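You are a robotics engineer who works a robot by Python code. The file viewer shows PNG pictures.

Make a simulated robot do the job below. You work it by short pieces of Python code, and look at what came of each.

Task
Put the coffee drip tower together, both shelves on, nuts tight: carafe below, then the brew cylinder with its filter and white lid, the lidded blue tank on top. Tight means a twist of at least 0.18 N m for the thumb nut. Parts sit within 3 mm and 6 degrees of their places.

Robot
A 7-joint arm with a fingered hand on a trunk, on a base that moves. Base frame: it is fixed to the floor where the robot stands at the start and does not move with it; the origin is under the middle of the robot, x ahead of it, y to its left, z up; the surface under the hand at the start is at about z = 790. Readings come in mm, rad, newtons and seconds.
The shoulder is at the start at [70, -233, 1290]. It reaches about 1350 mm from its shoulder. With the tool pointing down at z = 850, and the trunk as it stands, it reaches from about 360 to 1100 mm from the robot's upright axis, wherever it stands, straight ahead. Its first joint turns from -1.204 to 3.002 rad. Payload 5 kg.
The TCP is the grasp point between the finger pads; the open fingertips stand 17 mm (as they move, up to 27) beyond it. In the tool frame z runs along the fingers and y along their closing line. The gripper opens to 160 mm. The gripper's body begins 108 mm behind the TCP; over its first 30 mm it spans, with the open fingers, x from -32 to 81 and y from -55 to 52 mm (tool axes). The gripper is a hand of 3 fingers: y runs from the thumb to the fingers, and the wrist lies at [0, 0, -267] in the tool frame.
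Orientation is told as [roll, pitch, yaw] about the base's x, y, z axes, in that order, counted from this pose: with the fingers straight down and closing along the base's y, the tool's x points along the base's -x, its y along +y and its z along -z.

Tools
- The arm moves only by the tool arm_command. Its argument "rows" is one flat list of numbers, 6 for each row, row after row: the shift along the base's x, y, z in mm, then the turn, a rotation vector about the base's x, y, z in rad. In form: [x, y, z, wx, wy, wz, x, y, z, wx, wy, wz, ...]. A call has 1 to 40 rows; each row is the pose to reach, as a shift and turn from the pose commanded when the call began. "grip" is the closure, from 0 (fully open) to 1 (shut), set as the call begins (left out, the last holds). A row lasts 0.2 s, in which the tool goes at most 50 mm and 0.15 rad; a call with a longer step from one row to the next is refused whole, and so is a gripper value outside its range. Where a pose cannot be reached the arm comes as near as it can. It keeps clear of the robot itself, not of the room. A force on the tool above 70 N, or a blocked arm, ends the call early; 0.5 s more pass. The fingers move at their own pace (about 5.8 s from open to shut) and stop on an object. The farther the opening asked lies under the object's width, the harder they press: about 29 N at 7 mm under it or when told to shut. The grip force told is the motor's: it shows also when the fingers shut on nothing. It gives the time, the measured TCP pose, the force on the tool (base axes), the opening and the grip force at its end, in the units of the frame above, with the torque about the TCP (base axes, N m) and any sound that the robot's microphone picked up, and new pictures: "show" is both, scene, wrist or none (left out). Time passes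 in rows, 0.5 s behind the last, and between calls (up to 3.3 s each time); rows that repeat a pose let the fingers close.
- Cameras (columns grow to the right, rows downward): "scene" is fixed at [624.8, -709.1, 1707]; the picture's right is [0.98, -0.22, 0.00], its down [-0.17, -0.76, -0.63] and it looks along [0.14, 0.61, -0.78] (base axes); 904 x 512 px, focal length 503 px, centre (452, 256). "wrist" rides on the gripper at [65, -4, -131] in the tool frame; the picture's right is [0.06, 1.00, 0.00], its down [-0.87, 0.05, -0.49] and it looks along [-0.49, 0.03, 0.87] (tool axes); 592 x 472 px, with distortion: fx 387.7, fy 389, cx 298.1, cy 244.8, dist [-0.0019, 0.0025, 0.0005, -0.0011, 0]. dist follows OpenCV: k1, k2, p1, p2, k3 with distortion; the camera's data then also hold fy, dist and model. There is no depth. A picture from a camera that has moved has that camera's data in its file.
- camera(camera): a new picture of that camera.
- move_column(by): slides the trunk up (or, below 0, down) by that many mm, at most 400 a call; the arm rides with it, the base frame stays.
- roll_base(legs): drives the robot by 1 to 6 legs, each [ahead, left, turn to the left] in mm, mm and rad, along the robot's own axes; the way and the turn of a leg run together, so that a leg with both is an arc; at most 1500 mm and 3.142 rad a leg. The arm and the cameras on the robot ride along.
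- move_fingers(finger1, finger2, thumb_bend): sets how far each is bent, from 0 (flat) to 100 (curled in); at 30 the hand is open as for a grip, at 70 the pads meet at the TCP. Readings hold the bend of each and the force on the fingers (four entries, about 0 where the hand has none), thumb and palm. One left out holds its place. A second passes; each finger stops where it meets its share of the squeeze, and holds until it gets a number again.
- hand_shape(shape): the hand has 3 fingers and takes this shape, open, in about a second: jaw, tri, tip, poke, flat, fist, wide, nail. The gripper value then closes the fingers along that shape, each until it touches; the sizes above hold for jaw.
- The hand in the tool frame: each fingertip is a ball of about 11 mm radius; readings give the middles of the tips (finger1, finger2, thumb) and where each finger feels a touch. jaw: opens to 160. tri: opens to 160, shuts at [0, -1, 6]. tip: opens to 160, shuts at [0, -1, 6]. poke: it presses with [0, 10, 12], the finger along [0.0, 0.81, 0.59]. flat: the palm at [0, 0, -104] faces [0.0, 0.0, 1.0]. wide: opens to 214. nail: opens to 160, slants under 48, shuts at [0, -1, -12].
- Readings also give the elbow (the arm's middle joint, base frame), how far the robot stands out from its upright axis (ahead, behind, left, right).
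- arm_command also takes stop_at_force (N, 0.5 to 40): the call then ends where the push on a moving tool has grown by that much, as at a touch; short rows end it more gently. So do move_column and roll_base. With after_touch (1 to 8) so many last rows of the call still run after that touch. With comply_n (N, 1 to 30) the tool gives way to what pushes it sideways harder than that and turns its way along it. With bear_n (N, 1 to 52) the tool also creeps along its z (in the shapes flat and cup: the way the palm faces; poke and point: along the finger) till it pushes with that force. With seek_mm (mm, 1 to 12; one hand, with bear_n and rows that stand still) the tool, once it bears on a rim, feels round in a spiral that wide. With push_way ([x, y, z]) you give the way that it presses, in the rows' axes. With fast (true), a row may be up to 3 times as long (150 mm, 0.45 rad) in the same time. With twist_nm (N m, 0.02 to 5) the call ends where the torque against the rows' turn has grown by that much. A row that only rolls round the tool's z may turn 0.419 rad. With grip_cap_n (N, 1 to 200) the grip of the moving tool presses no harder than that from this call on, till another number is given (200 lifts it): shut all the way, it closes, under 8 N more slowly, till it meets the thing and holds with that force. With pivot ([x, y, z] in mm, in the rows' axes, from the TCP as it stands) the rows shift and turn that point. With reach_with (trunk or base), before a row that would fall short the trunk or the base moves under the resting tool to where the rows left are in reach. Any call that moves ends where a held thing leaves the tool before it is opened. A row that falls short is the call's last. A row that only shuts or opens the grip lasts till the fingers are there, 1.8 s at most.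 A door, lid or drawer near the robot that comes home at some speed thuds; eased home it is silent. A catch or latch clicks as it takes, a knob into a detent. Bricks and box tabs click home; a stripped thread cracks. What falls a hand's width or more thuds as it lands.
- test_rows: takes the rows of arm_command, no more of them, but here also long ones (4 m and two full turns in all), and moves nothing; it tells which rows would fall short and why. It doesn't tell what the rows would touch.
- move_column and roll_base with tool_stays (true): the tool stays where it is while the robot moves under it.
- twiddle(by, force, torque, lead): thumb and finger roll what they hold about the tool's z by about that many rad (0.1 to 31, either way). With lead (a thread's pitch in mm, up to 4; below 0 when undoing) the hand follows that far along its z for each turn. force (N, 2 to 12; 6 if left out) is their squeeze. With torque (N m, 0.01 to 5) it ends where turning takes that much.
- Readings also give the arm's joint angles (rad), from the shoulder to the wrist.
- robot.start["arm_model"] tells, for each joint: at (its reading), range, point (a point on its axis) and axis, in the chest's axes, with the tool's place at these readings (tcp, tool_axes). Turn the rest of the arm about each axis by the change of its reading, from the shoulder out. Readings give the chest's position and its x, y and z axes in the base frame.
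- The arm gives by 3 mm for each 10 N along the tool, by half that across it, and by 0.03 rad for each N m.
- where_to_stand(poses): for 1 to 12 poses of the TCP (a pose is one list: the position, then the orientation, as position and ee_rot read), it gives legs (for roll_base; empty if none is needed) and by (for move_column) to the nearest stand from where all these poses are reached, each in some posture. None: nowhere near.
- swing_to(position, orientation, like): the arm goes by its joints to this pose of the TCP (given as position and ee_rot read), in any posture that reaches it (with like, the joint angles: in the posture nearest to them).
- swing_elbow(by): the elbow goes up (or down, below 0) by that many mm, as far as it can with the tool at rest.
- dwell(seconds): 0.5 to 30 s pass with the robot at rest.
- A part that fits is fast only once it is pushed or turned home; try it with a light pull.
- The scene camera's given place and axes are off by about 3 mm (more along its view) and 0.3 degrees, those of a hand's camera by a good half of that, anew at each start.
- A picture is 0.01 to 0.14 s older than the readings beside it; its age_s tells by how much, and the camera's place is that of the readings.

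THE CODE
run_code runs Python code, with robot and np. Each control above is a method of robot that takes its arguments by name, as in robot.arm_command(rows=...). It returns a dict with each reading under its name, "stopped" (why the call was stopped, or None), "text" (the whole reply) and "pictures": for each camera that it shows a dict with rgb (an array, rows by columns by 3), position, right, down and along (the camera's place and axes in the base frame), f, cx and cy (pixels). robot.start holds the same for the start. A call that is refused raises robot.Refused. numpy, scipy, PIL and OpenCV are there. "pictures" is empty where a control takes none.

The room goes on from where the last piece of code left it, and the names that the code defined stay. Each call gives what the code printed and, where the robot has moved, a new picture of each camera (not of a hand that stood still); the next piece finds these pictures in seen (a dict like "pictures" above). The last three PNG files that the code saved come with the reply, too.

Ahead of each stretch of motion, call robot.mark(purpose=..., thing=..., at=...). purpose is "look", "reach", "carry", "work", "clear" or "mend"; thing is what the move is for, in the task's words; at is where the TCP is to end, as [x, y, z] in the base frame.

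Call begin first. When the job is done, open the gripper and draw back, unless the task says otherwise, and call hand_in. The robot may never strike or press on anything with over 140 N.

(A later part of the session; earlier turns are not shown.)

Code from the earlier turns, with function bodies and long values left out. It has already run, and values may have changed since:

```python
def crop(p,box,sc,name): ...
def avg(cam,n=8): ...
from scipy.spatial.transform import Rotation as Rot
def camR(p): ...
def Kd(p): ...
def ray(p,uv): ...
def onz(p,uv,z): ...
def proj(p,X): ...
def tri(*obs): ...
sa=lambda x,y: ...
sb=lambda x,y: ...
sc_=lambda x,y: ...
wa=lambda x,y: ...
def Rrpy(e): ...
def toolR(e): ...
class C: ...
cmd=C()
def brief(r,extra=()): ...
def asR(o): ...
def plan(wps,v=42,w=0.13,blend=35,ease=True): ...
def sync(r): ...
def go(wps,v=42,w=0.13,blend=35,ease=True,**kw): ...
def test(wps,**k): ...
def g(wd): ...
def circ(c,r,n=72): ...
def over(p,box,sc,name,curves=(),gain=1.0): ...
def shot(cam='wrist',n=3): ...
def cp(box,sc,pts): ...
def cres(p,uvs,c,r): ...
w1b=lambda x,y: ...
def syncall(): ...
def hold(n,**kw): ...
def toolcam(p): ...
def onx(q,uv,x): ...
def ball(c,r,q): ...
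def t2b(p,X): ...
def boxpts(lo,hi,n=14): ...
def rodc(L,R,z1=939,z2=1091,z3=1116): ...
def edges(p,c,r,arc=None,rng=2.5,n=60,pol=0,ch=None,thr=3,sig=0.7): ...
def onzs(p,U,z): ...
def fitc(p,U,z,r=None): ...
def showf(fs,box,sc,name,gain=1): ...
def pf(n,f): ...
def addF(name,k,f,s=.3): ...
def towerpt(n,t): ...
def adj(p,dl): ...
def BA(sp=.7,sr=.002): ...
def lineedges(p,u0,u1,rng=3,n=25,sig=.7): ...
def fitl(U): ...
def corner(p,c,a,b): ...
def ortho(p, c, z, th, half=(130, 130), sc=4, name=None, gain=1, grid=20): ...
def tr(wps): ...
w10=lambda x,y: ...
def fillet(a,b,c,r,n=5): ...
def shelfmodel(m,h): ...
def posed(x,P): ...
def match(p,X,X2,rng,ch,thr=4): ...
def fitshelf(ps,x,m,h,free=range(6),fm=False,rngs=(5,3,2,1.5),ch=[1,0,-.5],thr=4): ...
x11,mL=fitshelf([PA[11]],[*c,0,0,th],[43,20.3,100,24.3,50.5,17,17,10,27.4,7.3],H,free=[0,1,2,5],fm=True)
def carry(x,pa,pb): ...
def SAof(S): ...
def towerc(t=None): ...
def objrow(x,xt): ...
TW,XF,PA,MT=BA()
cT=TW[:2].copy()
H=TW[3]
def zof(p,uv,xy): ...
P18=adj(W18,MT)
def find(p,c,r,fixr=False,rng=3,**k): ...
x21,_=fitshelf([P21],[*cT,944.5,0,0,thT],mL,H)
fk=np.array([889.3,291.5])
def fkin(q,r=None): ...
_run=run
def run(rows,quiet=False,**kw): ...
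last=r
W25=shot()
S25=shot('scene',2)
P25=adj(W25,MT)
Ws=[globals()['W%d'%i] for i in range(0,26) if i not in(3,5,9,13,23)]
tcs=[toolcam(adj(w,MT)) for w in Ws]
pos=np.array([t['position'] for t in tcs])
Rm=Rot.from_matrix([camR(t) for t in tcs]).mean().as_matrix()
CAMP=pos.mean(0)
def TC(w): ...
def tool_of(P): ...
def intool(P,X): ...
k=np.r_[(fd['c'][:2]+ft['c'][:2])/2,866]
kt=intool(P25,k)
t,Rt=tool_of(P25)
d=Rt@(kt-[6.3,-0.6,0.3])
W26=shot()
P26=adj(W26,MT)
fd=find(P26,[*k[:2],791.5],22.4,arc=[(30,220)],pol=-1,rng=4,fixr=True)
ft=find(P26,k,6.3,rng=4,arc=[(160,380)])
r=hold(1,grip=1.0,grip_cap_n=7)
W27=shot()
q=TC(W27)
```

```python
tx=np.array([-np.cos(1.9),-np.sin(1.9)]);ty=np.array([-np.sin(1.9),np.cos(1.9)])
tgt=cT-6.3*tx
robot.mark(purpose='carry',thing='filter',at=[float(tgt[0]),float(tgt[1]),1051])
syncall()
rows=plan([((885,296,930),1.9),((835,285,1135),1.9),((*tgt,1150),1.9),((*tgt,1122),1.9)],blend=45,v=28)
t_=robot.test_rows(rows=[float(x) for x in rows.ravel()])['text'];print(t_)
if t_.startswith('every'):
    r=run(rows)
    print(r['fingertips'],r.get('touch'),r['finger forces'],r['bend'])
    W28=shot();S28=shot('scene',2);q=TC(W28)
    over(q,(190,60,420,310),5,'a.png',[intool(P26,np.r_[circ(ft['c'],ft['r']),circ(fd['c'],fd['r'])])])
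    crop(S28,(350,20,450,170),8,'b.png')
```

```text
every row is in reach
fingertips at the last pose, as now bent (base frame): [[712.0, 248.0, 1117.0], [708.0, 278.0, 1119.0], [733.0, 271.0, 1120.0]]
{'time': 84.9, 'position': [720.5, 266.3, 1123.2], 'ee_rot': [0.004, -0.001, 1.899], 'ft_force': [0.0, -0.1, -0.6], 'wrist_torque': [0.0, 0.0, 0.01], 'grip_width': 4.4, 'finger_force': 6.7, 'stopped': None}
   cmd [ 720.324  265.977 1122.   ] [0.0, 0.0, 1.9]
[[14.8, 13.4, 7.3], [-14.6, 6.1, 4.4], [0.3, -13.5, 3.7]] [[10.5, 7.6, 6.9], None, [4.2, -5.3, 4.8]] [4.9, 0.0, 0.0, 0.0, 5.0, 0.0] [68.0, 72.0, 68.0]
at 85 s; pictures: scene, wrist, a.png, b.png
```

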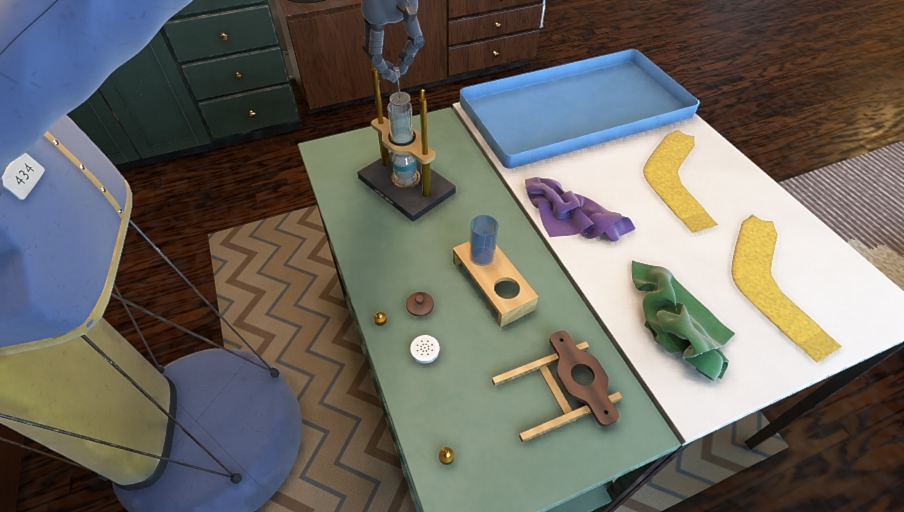

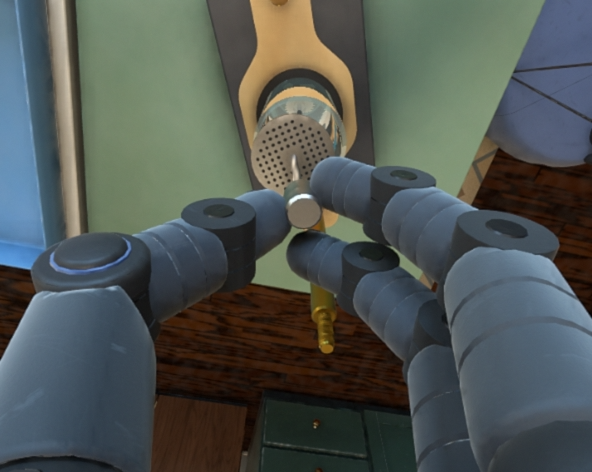

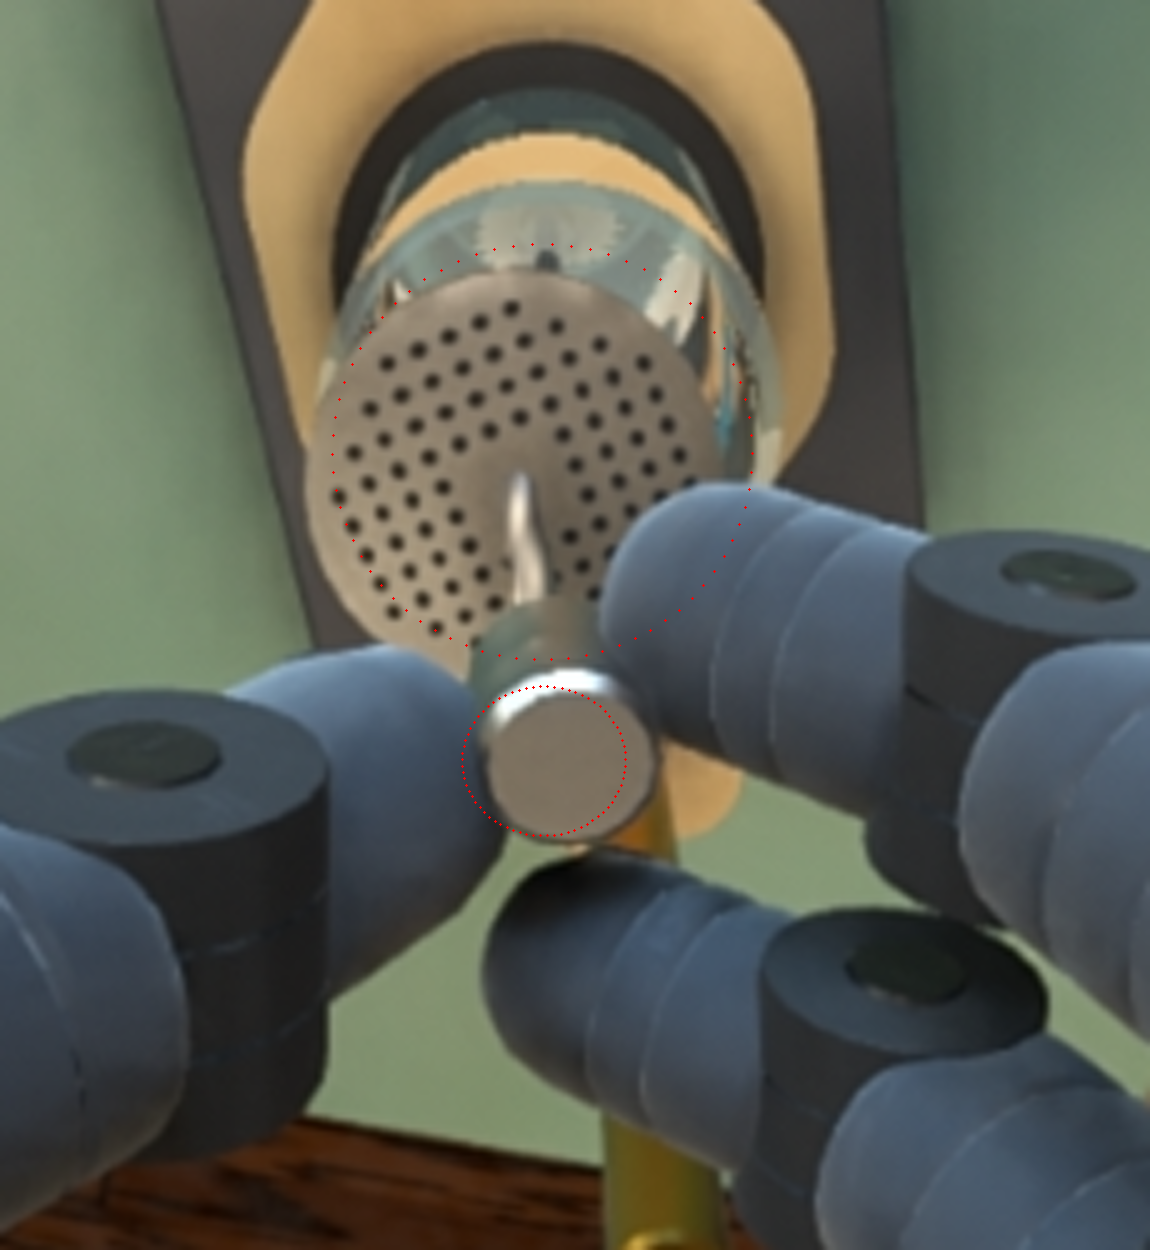

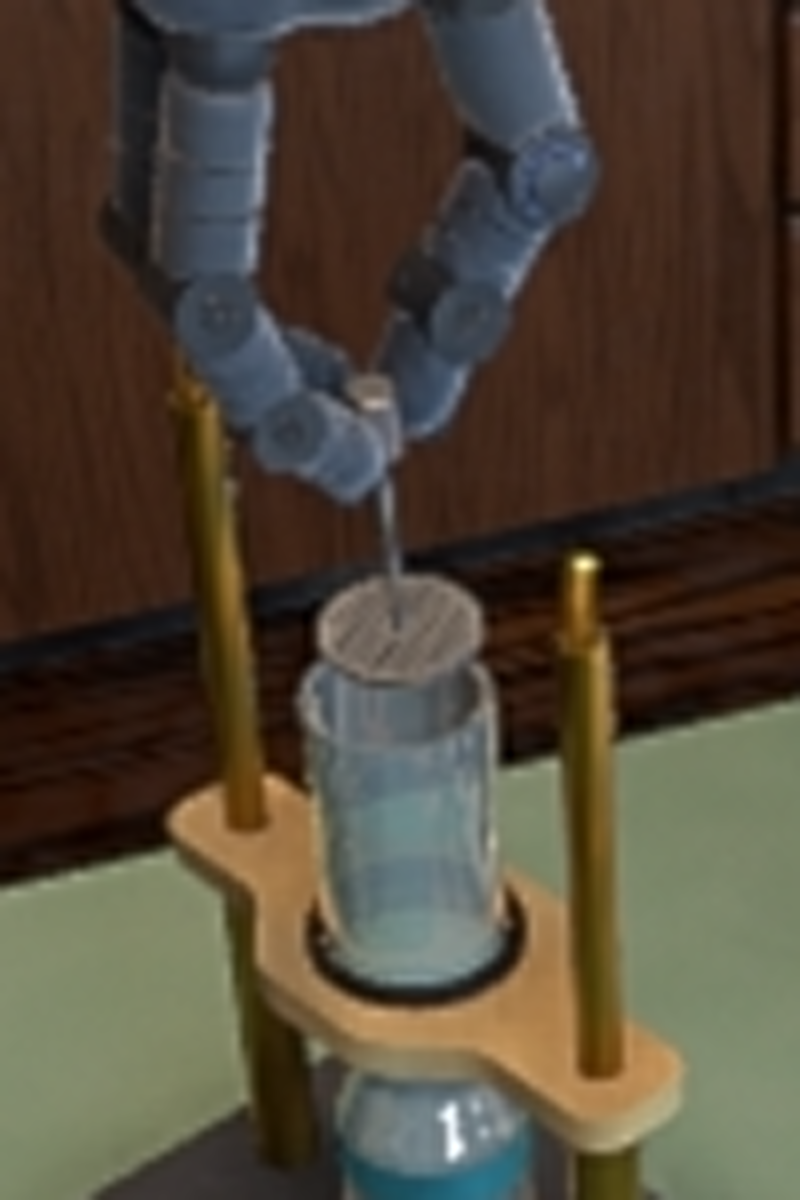

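```python
def filt(W,uvd,uvt):
    P=adj(W,MT);t,Rt=tool_of(P);q=TC(W)
    a=find(q,onz(q,uvd,74.0),22.4,arc=[(10,230)],fixr=False);b=find(q,onz(q,uvt,-0.5),6,rng=2,arc=[(170,370)])
    pf('disc(tool)',a);pf('top(tool)',b);return P,t+Rt@a['c'],t+Rt@b['c'],a,b
P28,D,K_,a,b=filt(W28,(190+515/5,60+477/5),(190+568/5,60+767/5))
fc=find(P28,[*cT,949],32.8,rng=3,arc=[(-5,185)],pol=1);pf('collar',fc)
print(D,K_)
ax=(K_-D)/np.linalg.norm(K_-D);rv=np.cross(ax,[0,0,1.]);print(rv)
cC=fc['c'][:2].copy()
t,Rt=tool_of(P28)
def rowfor(D,t,rv,Dt): return np.r_[np.array(Dt)+Rot.from_rotvec(rv).apply(t-D)-t,rv]
syncall()
full=rowfor(D,t,rv,[*cC,1038])
r=run([full*s for s in(.25,.55,.85,1)])
W29=shot();S29=shot('scene',2)
P29,D,K_,a,b=filt(W29,proj(TC(W29),a['c'])[0],proj(TC(W29),b['c'])[0]);print(D,K_)
fc=find(P29,[*cT,949],32.8,rng=3,arc=[(-5,185)],pol=1);pf('collar',fc)
over(P29,(220,50,380,240),6,'a.png',[circ([*fc['c'][:2],1031],26.7),circ([*fc['c'][:2],1031],24),circ(D,22.4)])
crop(S29,(370,50,435,150),11,'b.png')
```

```text
disc(tool) [ 3.811 -2.815 74.   ] 23.04 0.14 34
top(tool) [ 6.58  1.54 -0.5 ] 5.97 0.07 31
collar [721.411 259.266 949.   ] 32.73 0.07 31
[ 723.576  263.097 1049.057] [ 720.608  259.009 1123.564]
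[-0.055  0.04   0.   ]
{'time': 86.6, 'position': [720.9, 267.4, 1113.3], 'ee_rot': [0.052, 0.041, 1.899], 'ft_force': [-0.2, 0.3, 0.5], 'wrist_torque': [0.01, 0.0, -0.02], 'grip_width': 2.3, 'finger_force': 7.4, 'stopped': None}
   cmd [ 721.274  266.517 1111.974] [0.0593, 0.038, 1.9]
disc(tool) [ 4.189 -2.288 74.   ] 23.4 0.34 28
top(tool) [ 7.282  1.711 -0.5  ] 6.48 0.11 32
[ 721.482  259.631 1038.113] [ 721.32   259.942 1112.784]
collar [722.297 259.649 949.   ] 32.7 0.06 31
at 87 s; pictures: scene, wrist, a.png, b.png
```

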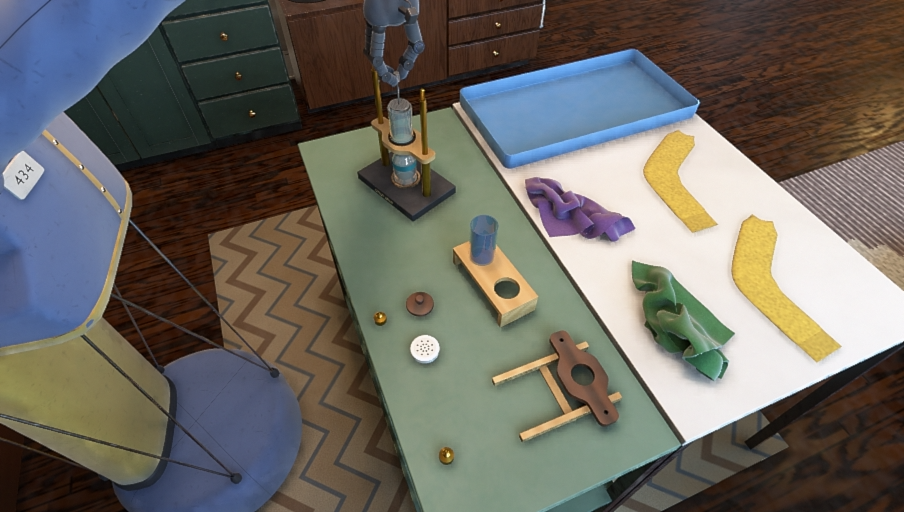

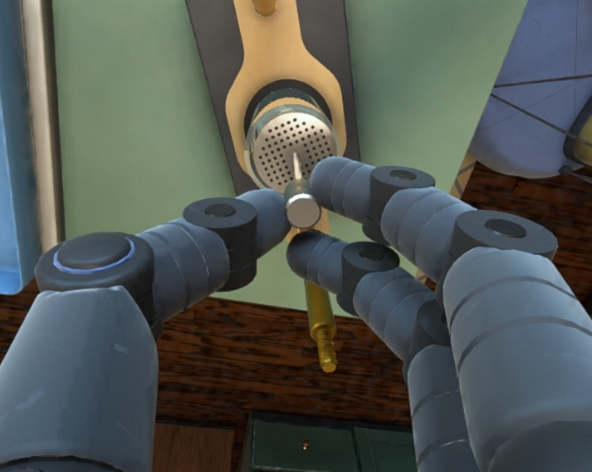

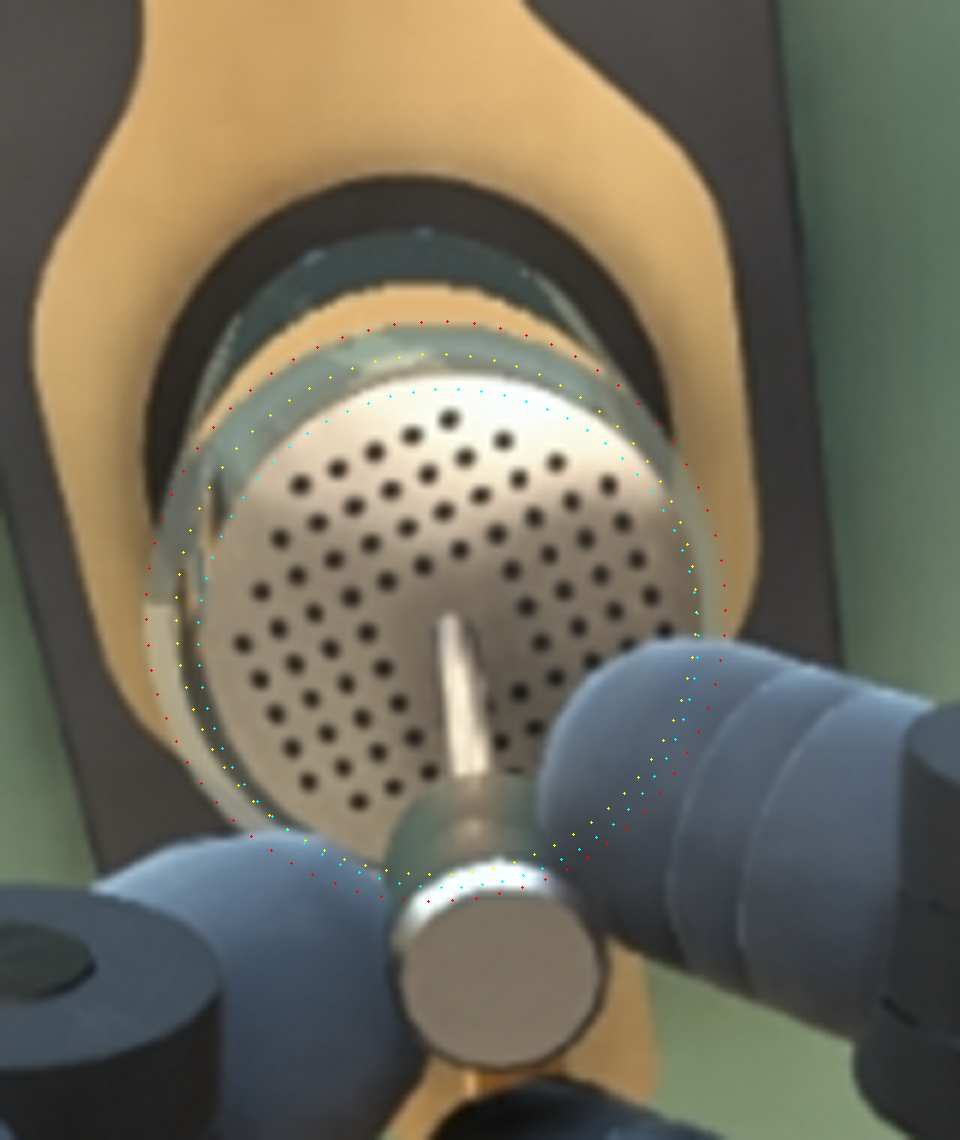

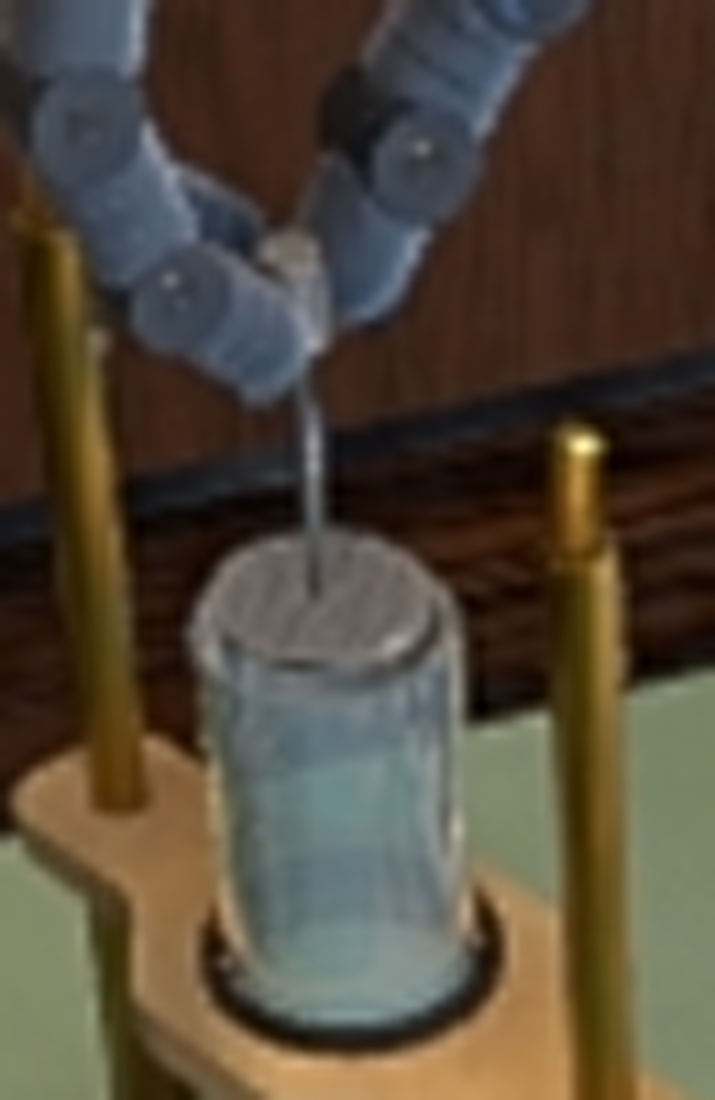

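```python
syncall()
r=run([[.5,.6,-z,0,0,0] for z in (1.5,3.5,6,9,12,16)],stop_at_force=3)
W30=shot();S30=shot('scene',2)
P30,D,K_,a,b=filt(W30,proj(TC(W30),a['c'])[0],proj(TC(W30),b['c'])[0]);print(D,K_)
fc=find(P30,[*cT,949],32.8,rng=3,arc=[(-5,185)],pol=1);pf('collar',fc);print(r['fingertips'],r.get('touch'))
over(P30,(220,50,380,240),5,'a.png',[circ([*fc['c'][:2],1031],26.7),circ([*fc['c'][:2],1031],24),circ(D,22.4)])
crop(S30,(370,50,435,150),9,'b.png')
```

```text
{'time': 88.3, 'position': [720.9, 268.2, 1096.1], 'ee_rot': [0.052, 0.041, 1.899], 'ft_force': [0.1, -0.5, 0.0], 'wrist_torque': [-0.02, 0.0, 0.02], 'grip_width': 2.3, 'finger_force': 6.4, 'stopped': None}
   cmd [ 721.4  268.  1097.3] [0.052, 0.041, 1.899]
disc(tool) [ 5.183 -1.73  74.   ] 22.73 0.07 35
top(tool) [ 7.349  1.626 -0.5  ] 6.48 0.11 33
[ 722.065  258.111 1022.676] [ 722.153  259.489 1097.27 ]
collar [722.329 258.25  949.   ] 32.72 0.07 31
[[14.8, 13.4, 7.3], [-14.6, 6.1, 4.4], [0.1, -13.7, 5.1]] [[10.4, 7.0, 6.0], None, [3.8, -4.9, 4.7]]
at 88 s; pictures: scene, wrist, a.png, b.png
```

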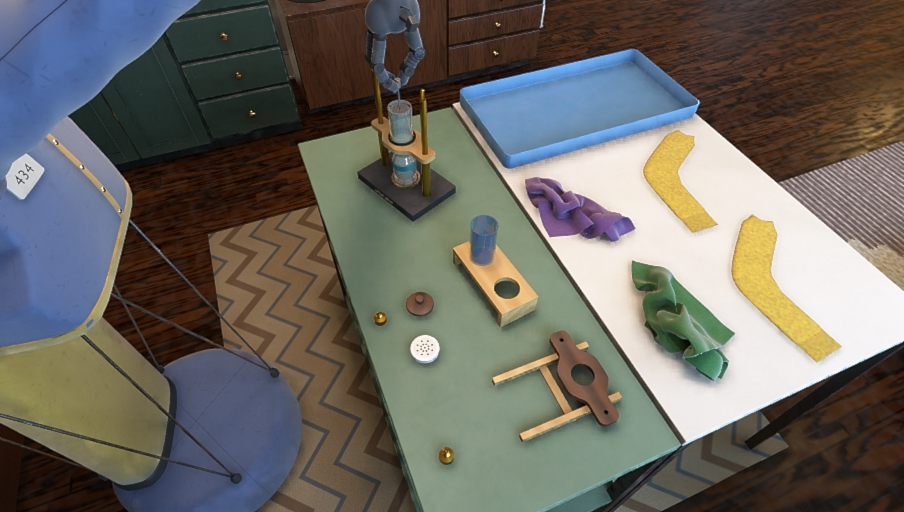

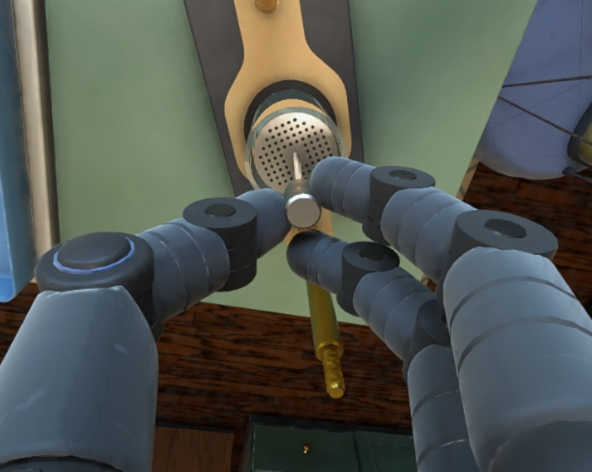

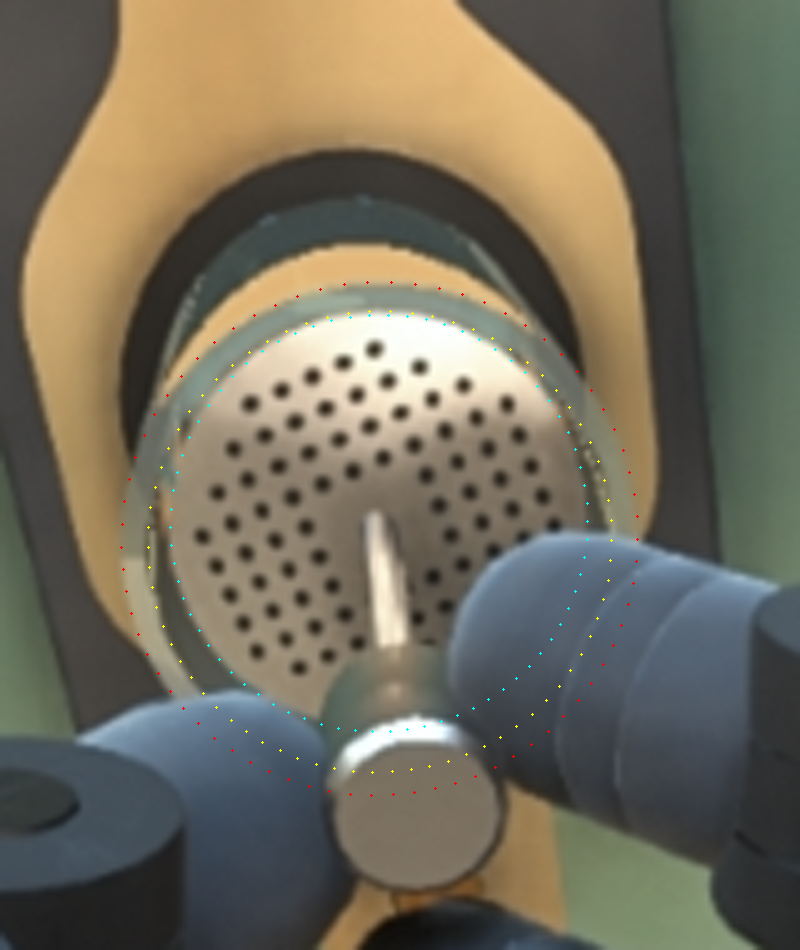

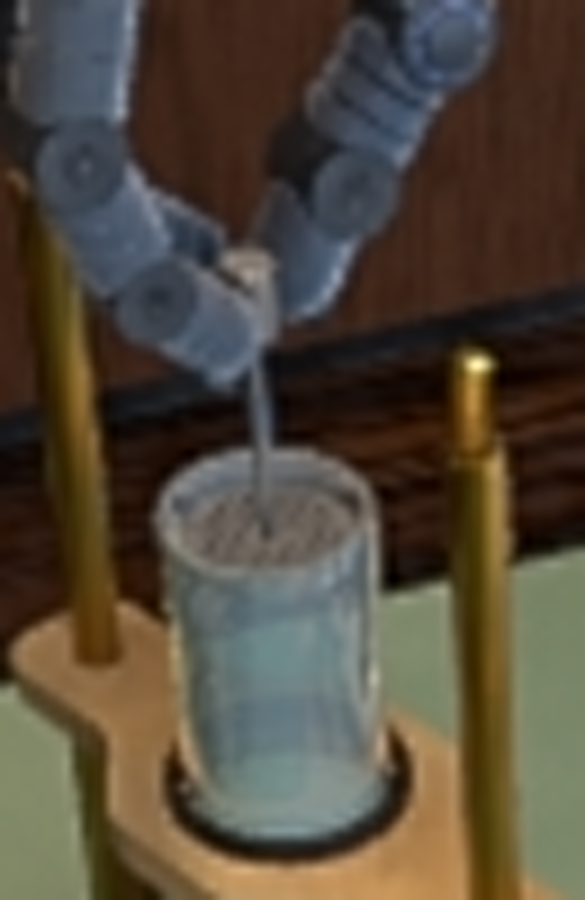

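```python
syncall()
zs=list(np.arange(5,41,5))+[43,45,46.5]
r=run([[0,-.6*z/46,-z,0,0,0] for z in zs],stop_at_force=3)
W31=shot();S31=shot('scene',2);P31=adj(W31,MT)
fc=find(P31,[*cT,949],32.8,rng=3,arc=[(-5,185)],pol=1);pf('collar',fc);print(r['fingertips'],r.get('touch'))
t,Rt=tool_of(P31);print('disc',t+Rt@a['c'],'knob',t+Rt@[6.6,1.5,-.5])
over(P31,(210,60,390,280),5,'a.png',[circ([*fc['c'][:2],1031],26.7),circ([*fc['c'][:2],1031],24)])
crop(S31,(365,60,440,175),9,'b.png')
```

```text
{'time': 90.8, 'position': [720.5, 267.4, 1051.3], 'ee_rot': [0.052, 0.041, 1.899], 'ft_force': [1.0, -0.2, -0.8], 'wrist_torque': [0.02, 0.01, 0.0], 'grip_width': 2.3, 'finger_force': 6.8, 'stopped': None}
   cmd [ 720.9    267.593 1049.6  ] [0.052, 0.041, 1.899]
collar [722.588 259.48  949.   ] 32.78 0.08 30
[[14.8, 13.4, 7.3], [-14.6, 6.1, 4.4], [0.1, -13.7, 5.1]] [[9.7, 7.5, 6.8], None, [4.1, -4.8, 4.6]]
disc [721.685 258.49  976.689] knob [ 721.685  260.446 1051.247]
at 91 s; pictures: scene, wrist, a.png, b.png
```

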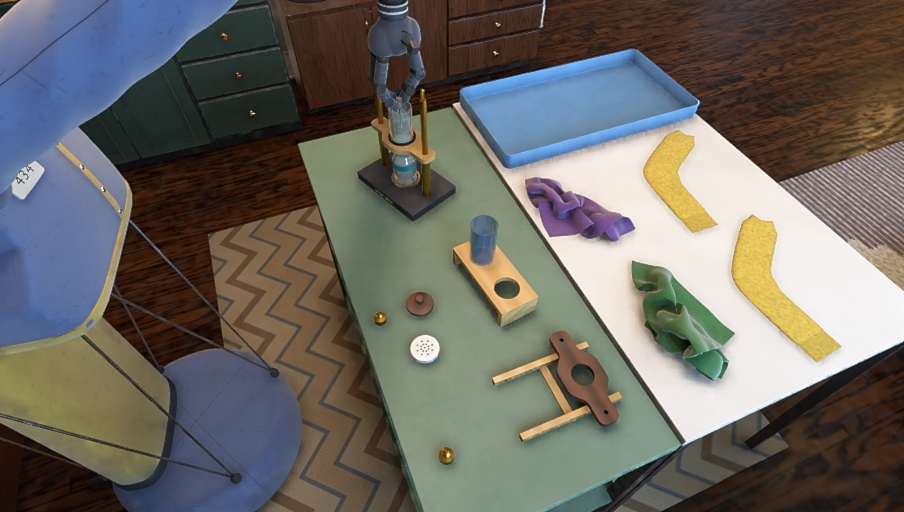

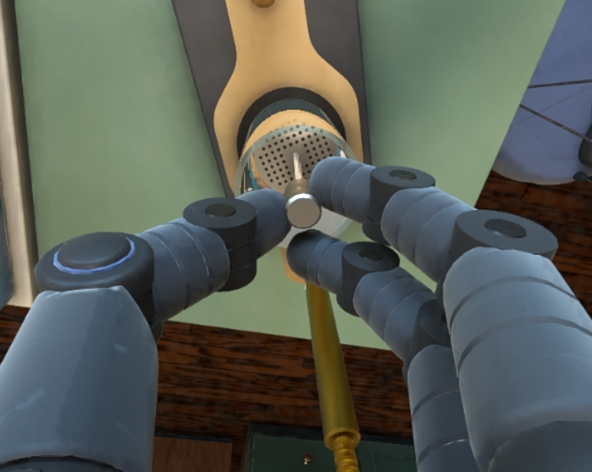

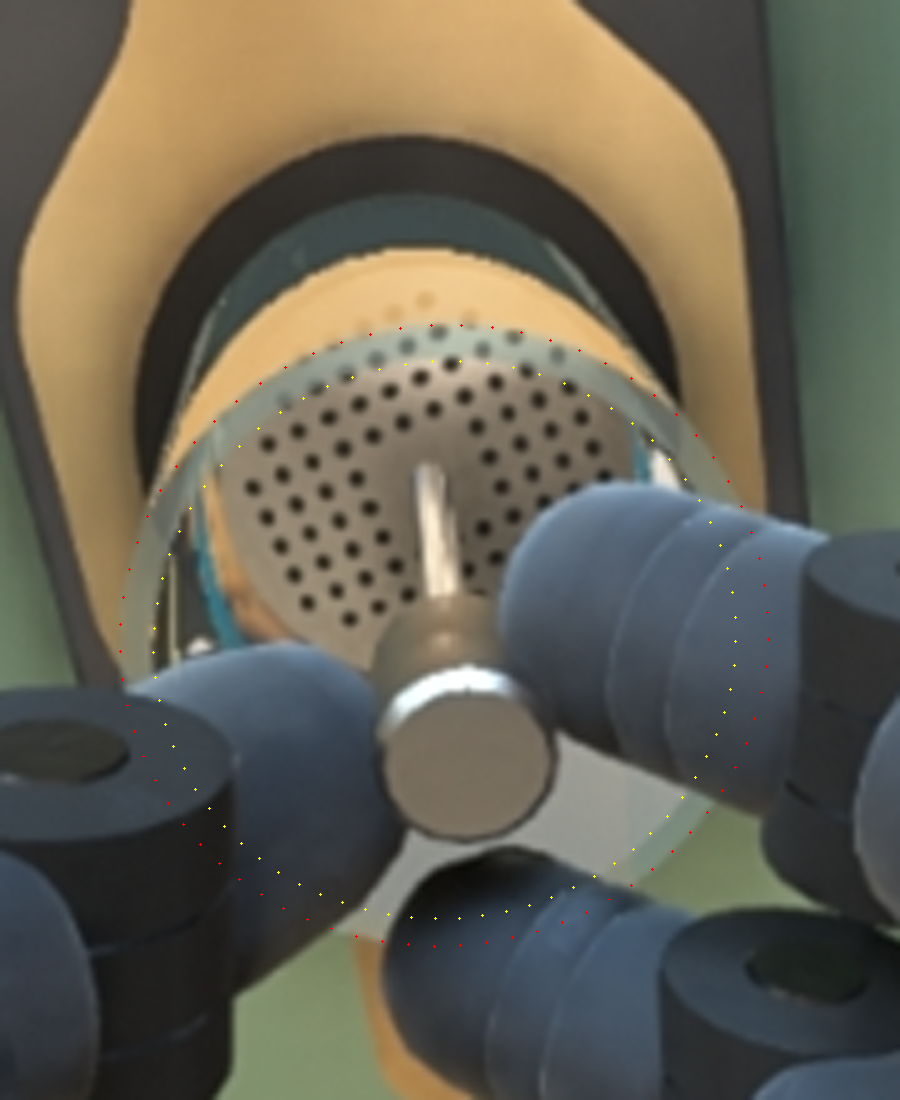

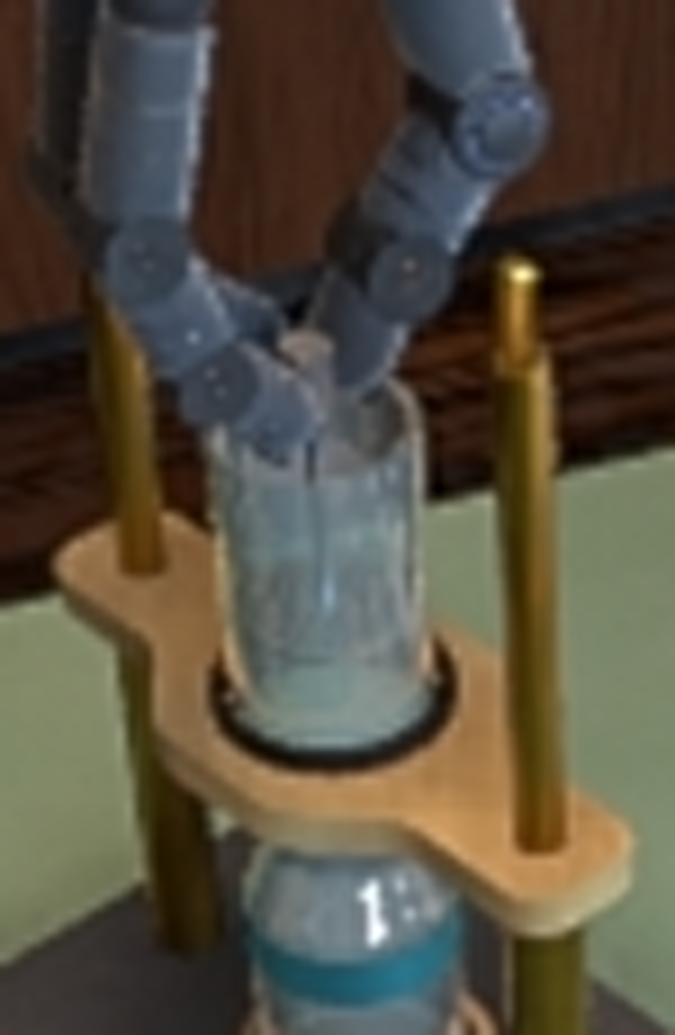

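```python
robot.mark(purpose='clear',thing='filter',at=[720,267,1051])
r=hold(1,grip=g(20))
W32=shot();S32=shot('scene',3);P32=adj(W32,MT)
fc=find(P32,[*cT,949],32.8,rng=3,arc=[(-5,185)],pol=1);pf('collar',fc);cC=fc['c'][:2]
over(P32,(210,60,390,280),5,'a.png',[circ([*cC,1031],26.7),np.array([[*cC,z] for z in range(940,1031,5)])])
crop(S32,(365,60,440,175),9,'b.png')
```

```text
{'time': 92.2, 'position': [719.6, 266.8, 1051.1], 'ee_rot': [0.052, 0.041, 1.899], 'ft_force': [-0.1, -0.7, 1.0], 'wrist_torque': [0.03, 0.03, 0.0], 'grip_width': 21.0, 'finger_force': 0.1, 'stopped': None}
   cmd [ 720.9    267.593 1049.6  ] [0.052, 0.041, 1.899]
  !! mean force: [-0.27, 0.05, 0.18]
collar [722.92  259.201 949.   ] 32.96 0.09 31
at 92 s; pictures: scene, wrist, a.png, b.png
```

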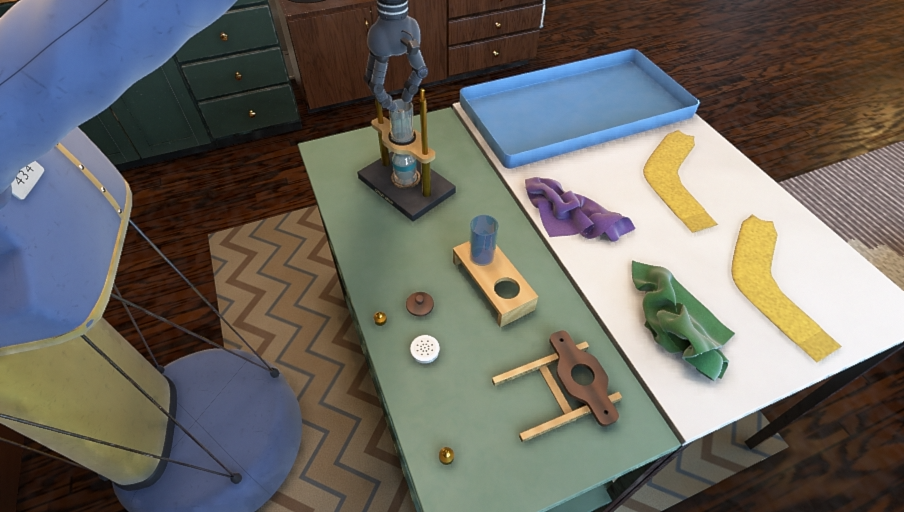

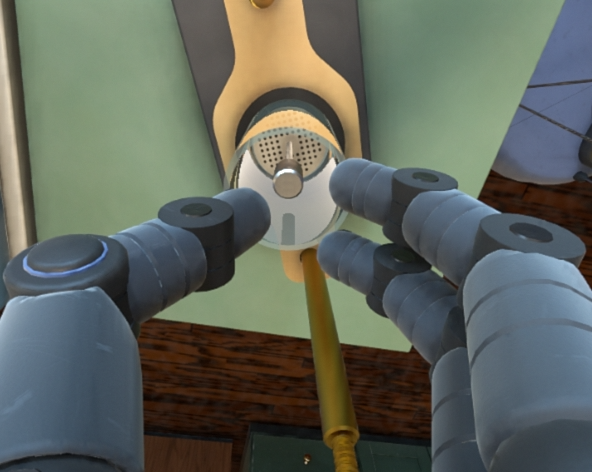

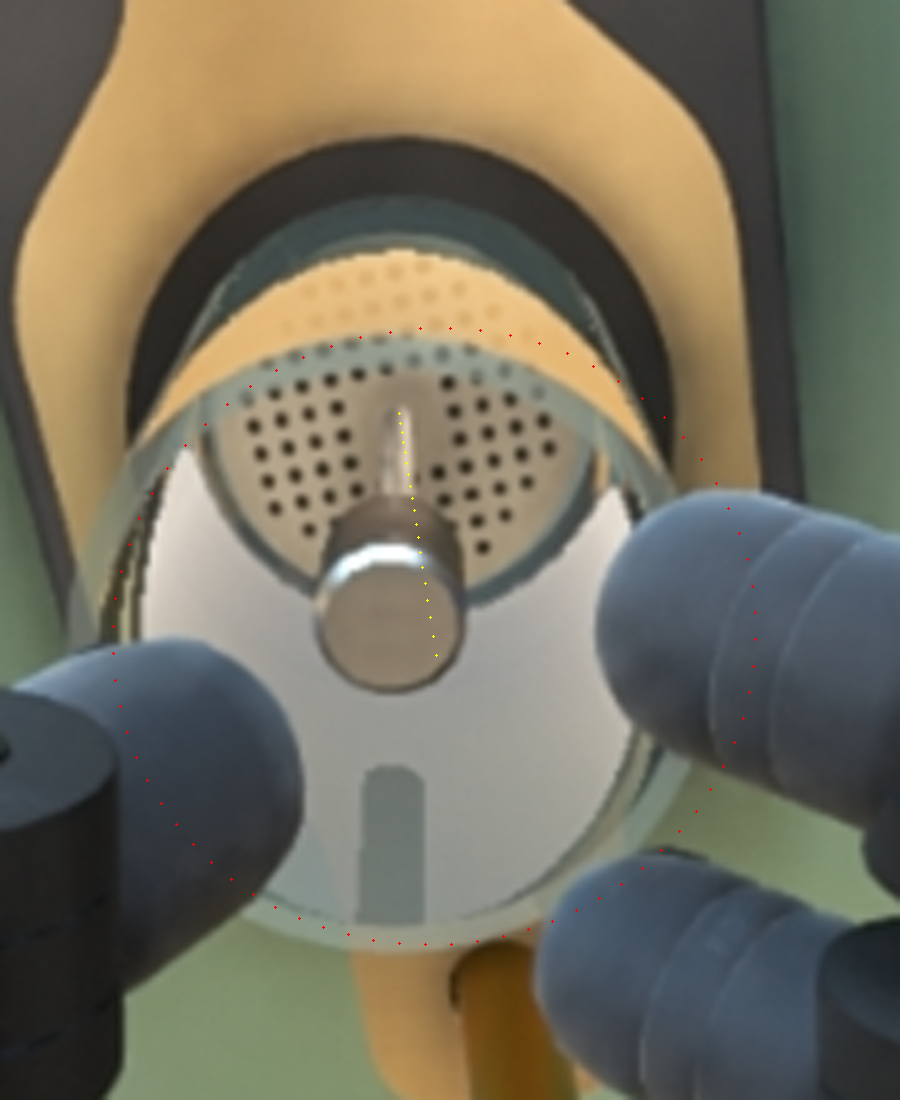

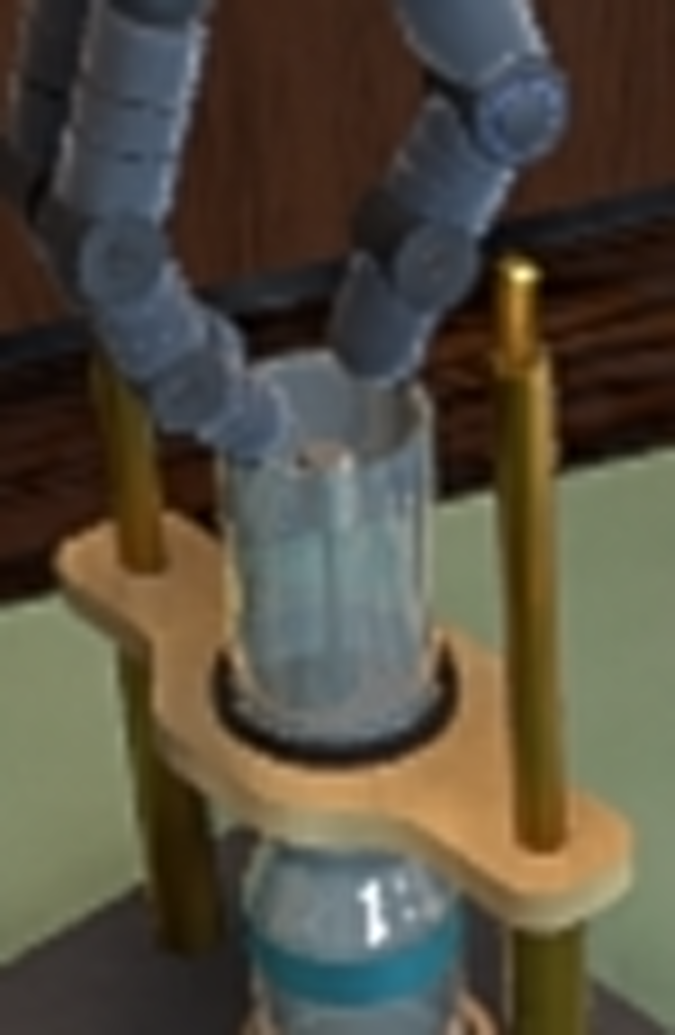

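```python
print(last['finger forces'],last.get('touch'),last['fingertips'])
x32,_=fitshelf([P32],x21,mL,H)
robot.mark(purpose='clear',thing='filter',at=[720,262,1135])
syncall()
r=go([((720,266,1085),cmd.R),((720,262,1135),1.9)],v=30,grip=g(50))
W33=shot();S33=shot('scene',3);P33=adj(W33,MT)
x33,_=fitshelf([P33],x21,mL,H)
fc=find(P33,[*cT,949],32.8,rng=3,arc=[(-5,185)],pol=1);pf('collar',fc);cC=fc['c'][:2]
over(P33,(220,40,380,220),6,'a.png',[circ([*cC,1031],26.7),np.array([[*cC,z] for z in range(940,1031,5)]),posed(x33,shelfmodel(mL,H)[0])])
crop(S33,(365,60,440,175),9,'b.png')
```

```text
[0.0, 0.9, 0.0, 0.1, 0.9, 0.1] [None, [-9.9, 17.2, 18.5], [-6.3, -24.9, 18.7]] [[15.5, 20.4, 6.8], [-14.9, 19.2, 5.5], [0.6, -24.1, 4.3]]
n 98 med 0.116 pose [723.097 259.431 945.684] [-0.0061, 0.0362, 0.5606]
{'time': 93.6, 'position': [720.7, 260.9, 1132.9], 'ee_rot': [0.004, 0.001, 1.907], 'ft_force': [-0.7, 0.0, -0.6], 'wrist_torque': [-0.06, -0.01, 0.01], 'grip_width': 50.0, 'finger_force': 0.1, 'stopped': None}
   cmd [ 720.  262. 1135.] [0.0, 0.0, 1.9]
n 156 med 0.117 pose [721.77  260.085 945.362] [0.0016, -0.0036, 0.5628]
collar [721.471 259.765 949.   ] 32.82 0.07 31
at 94 s; pictures: scene, wrist, a.png, b.png
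```

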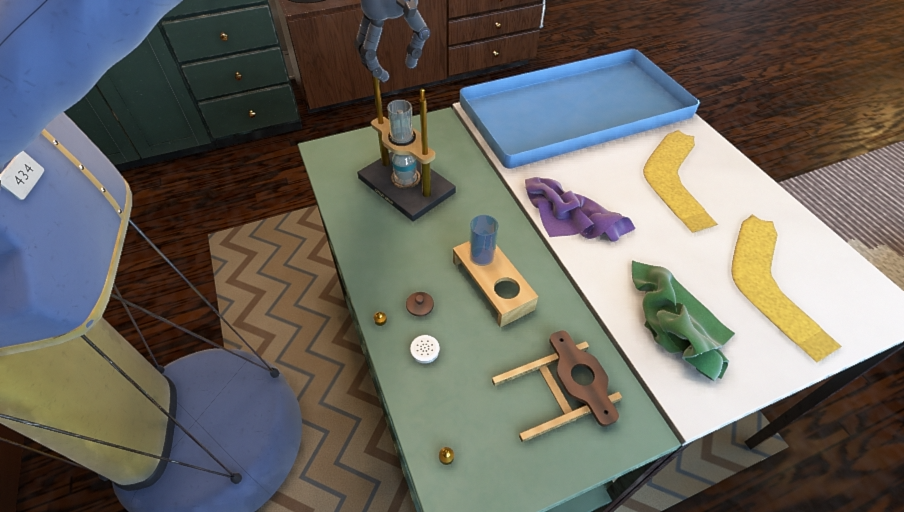

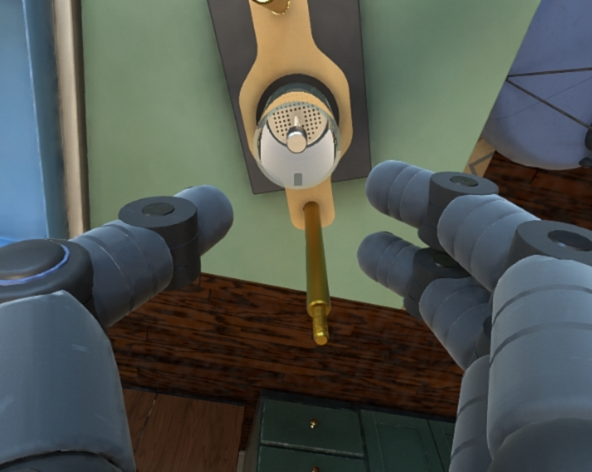

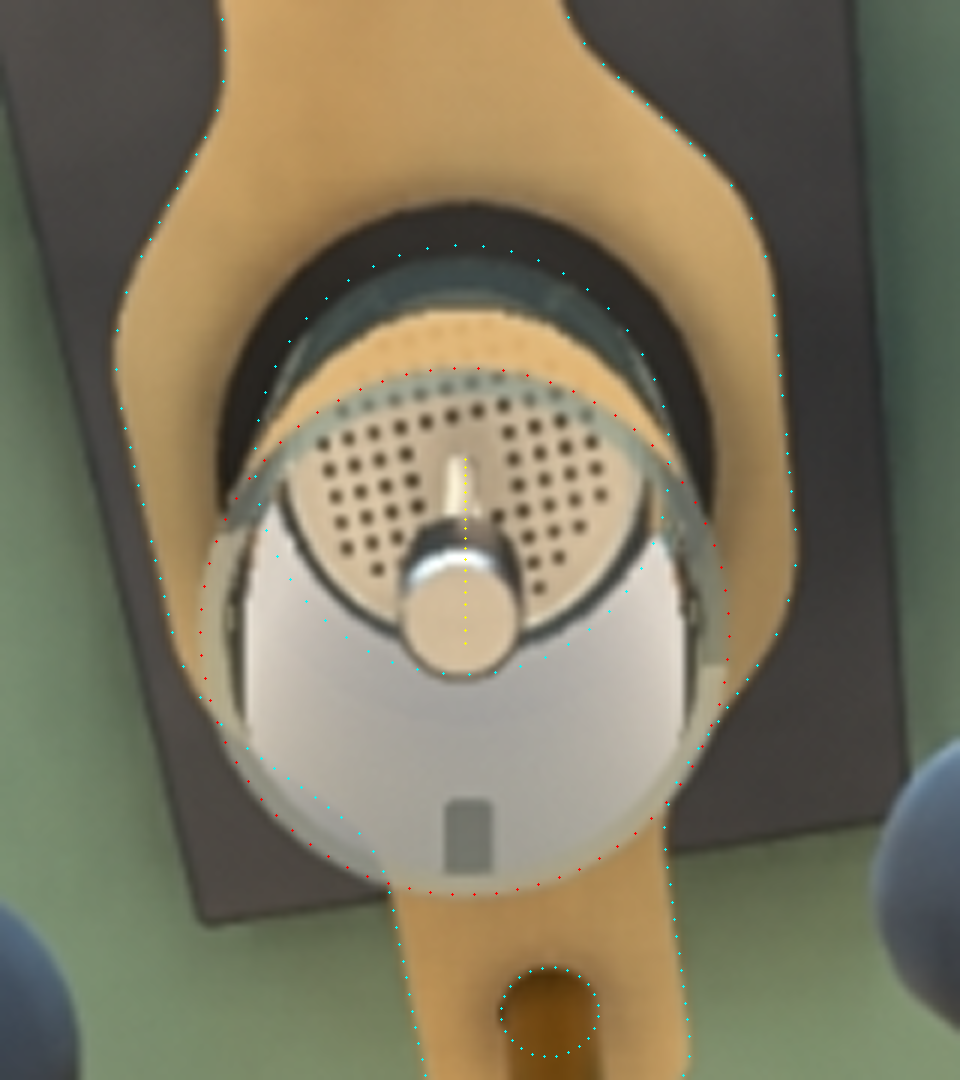

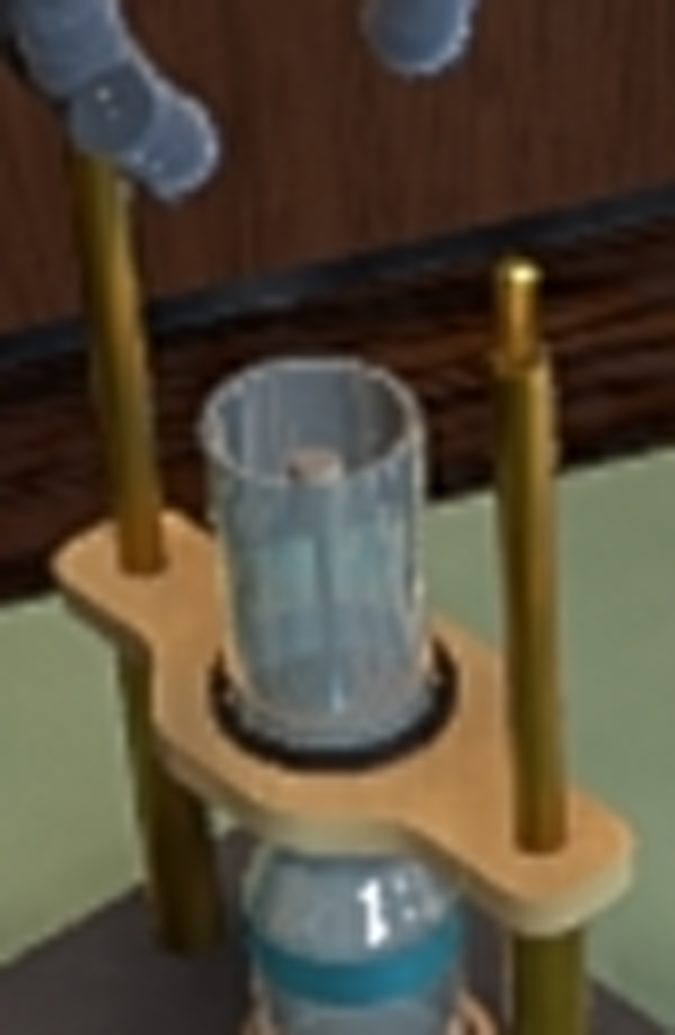

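```python
SA=SAof(S33)
X,e=tri((SA,sb(449,886)),(PA[11],(823/2,695/2)),(P18,(582,60)));print(X,e)
X2,e=tri((SA,sb(449,886)),(PA[11],(823/2,695/2)));print(X2,e)
cur=[circ(X2,29),circ([*X2[:2],790],23)]
over(SA,(402,326,448,372),20,'a.png',cur);over(PA[11],(370,310,450,380),12,'b.png',cur);over(P18,(525,5,592,110),10,'c.png',cur)
```

```text
[ 682.126 -227.357  804.62 ] [0.07, 0.59, 0.53]
[ 682.15  -226.729  803.546] [0.07, 0.07]
at 94 s; pictures: a.png, b.png, c.png
```

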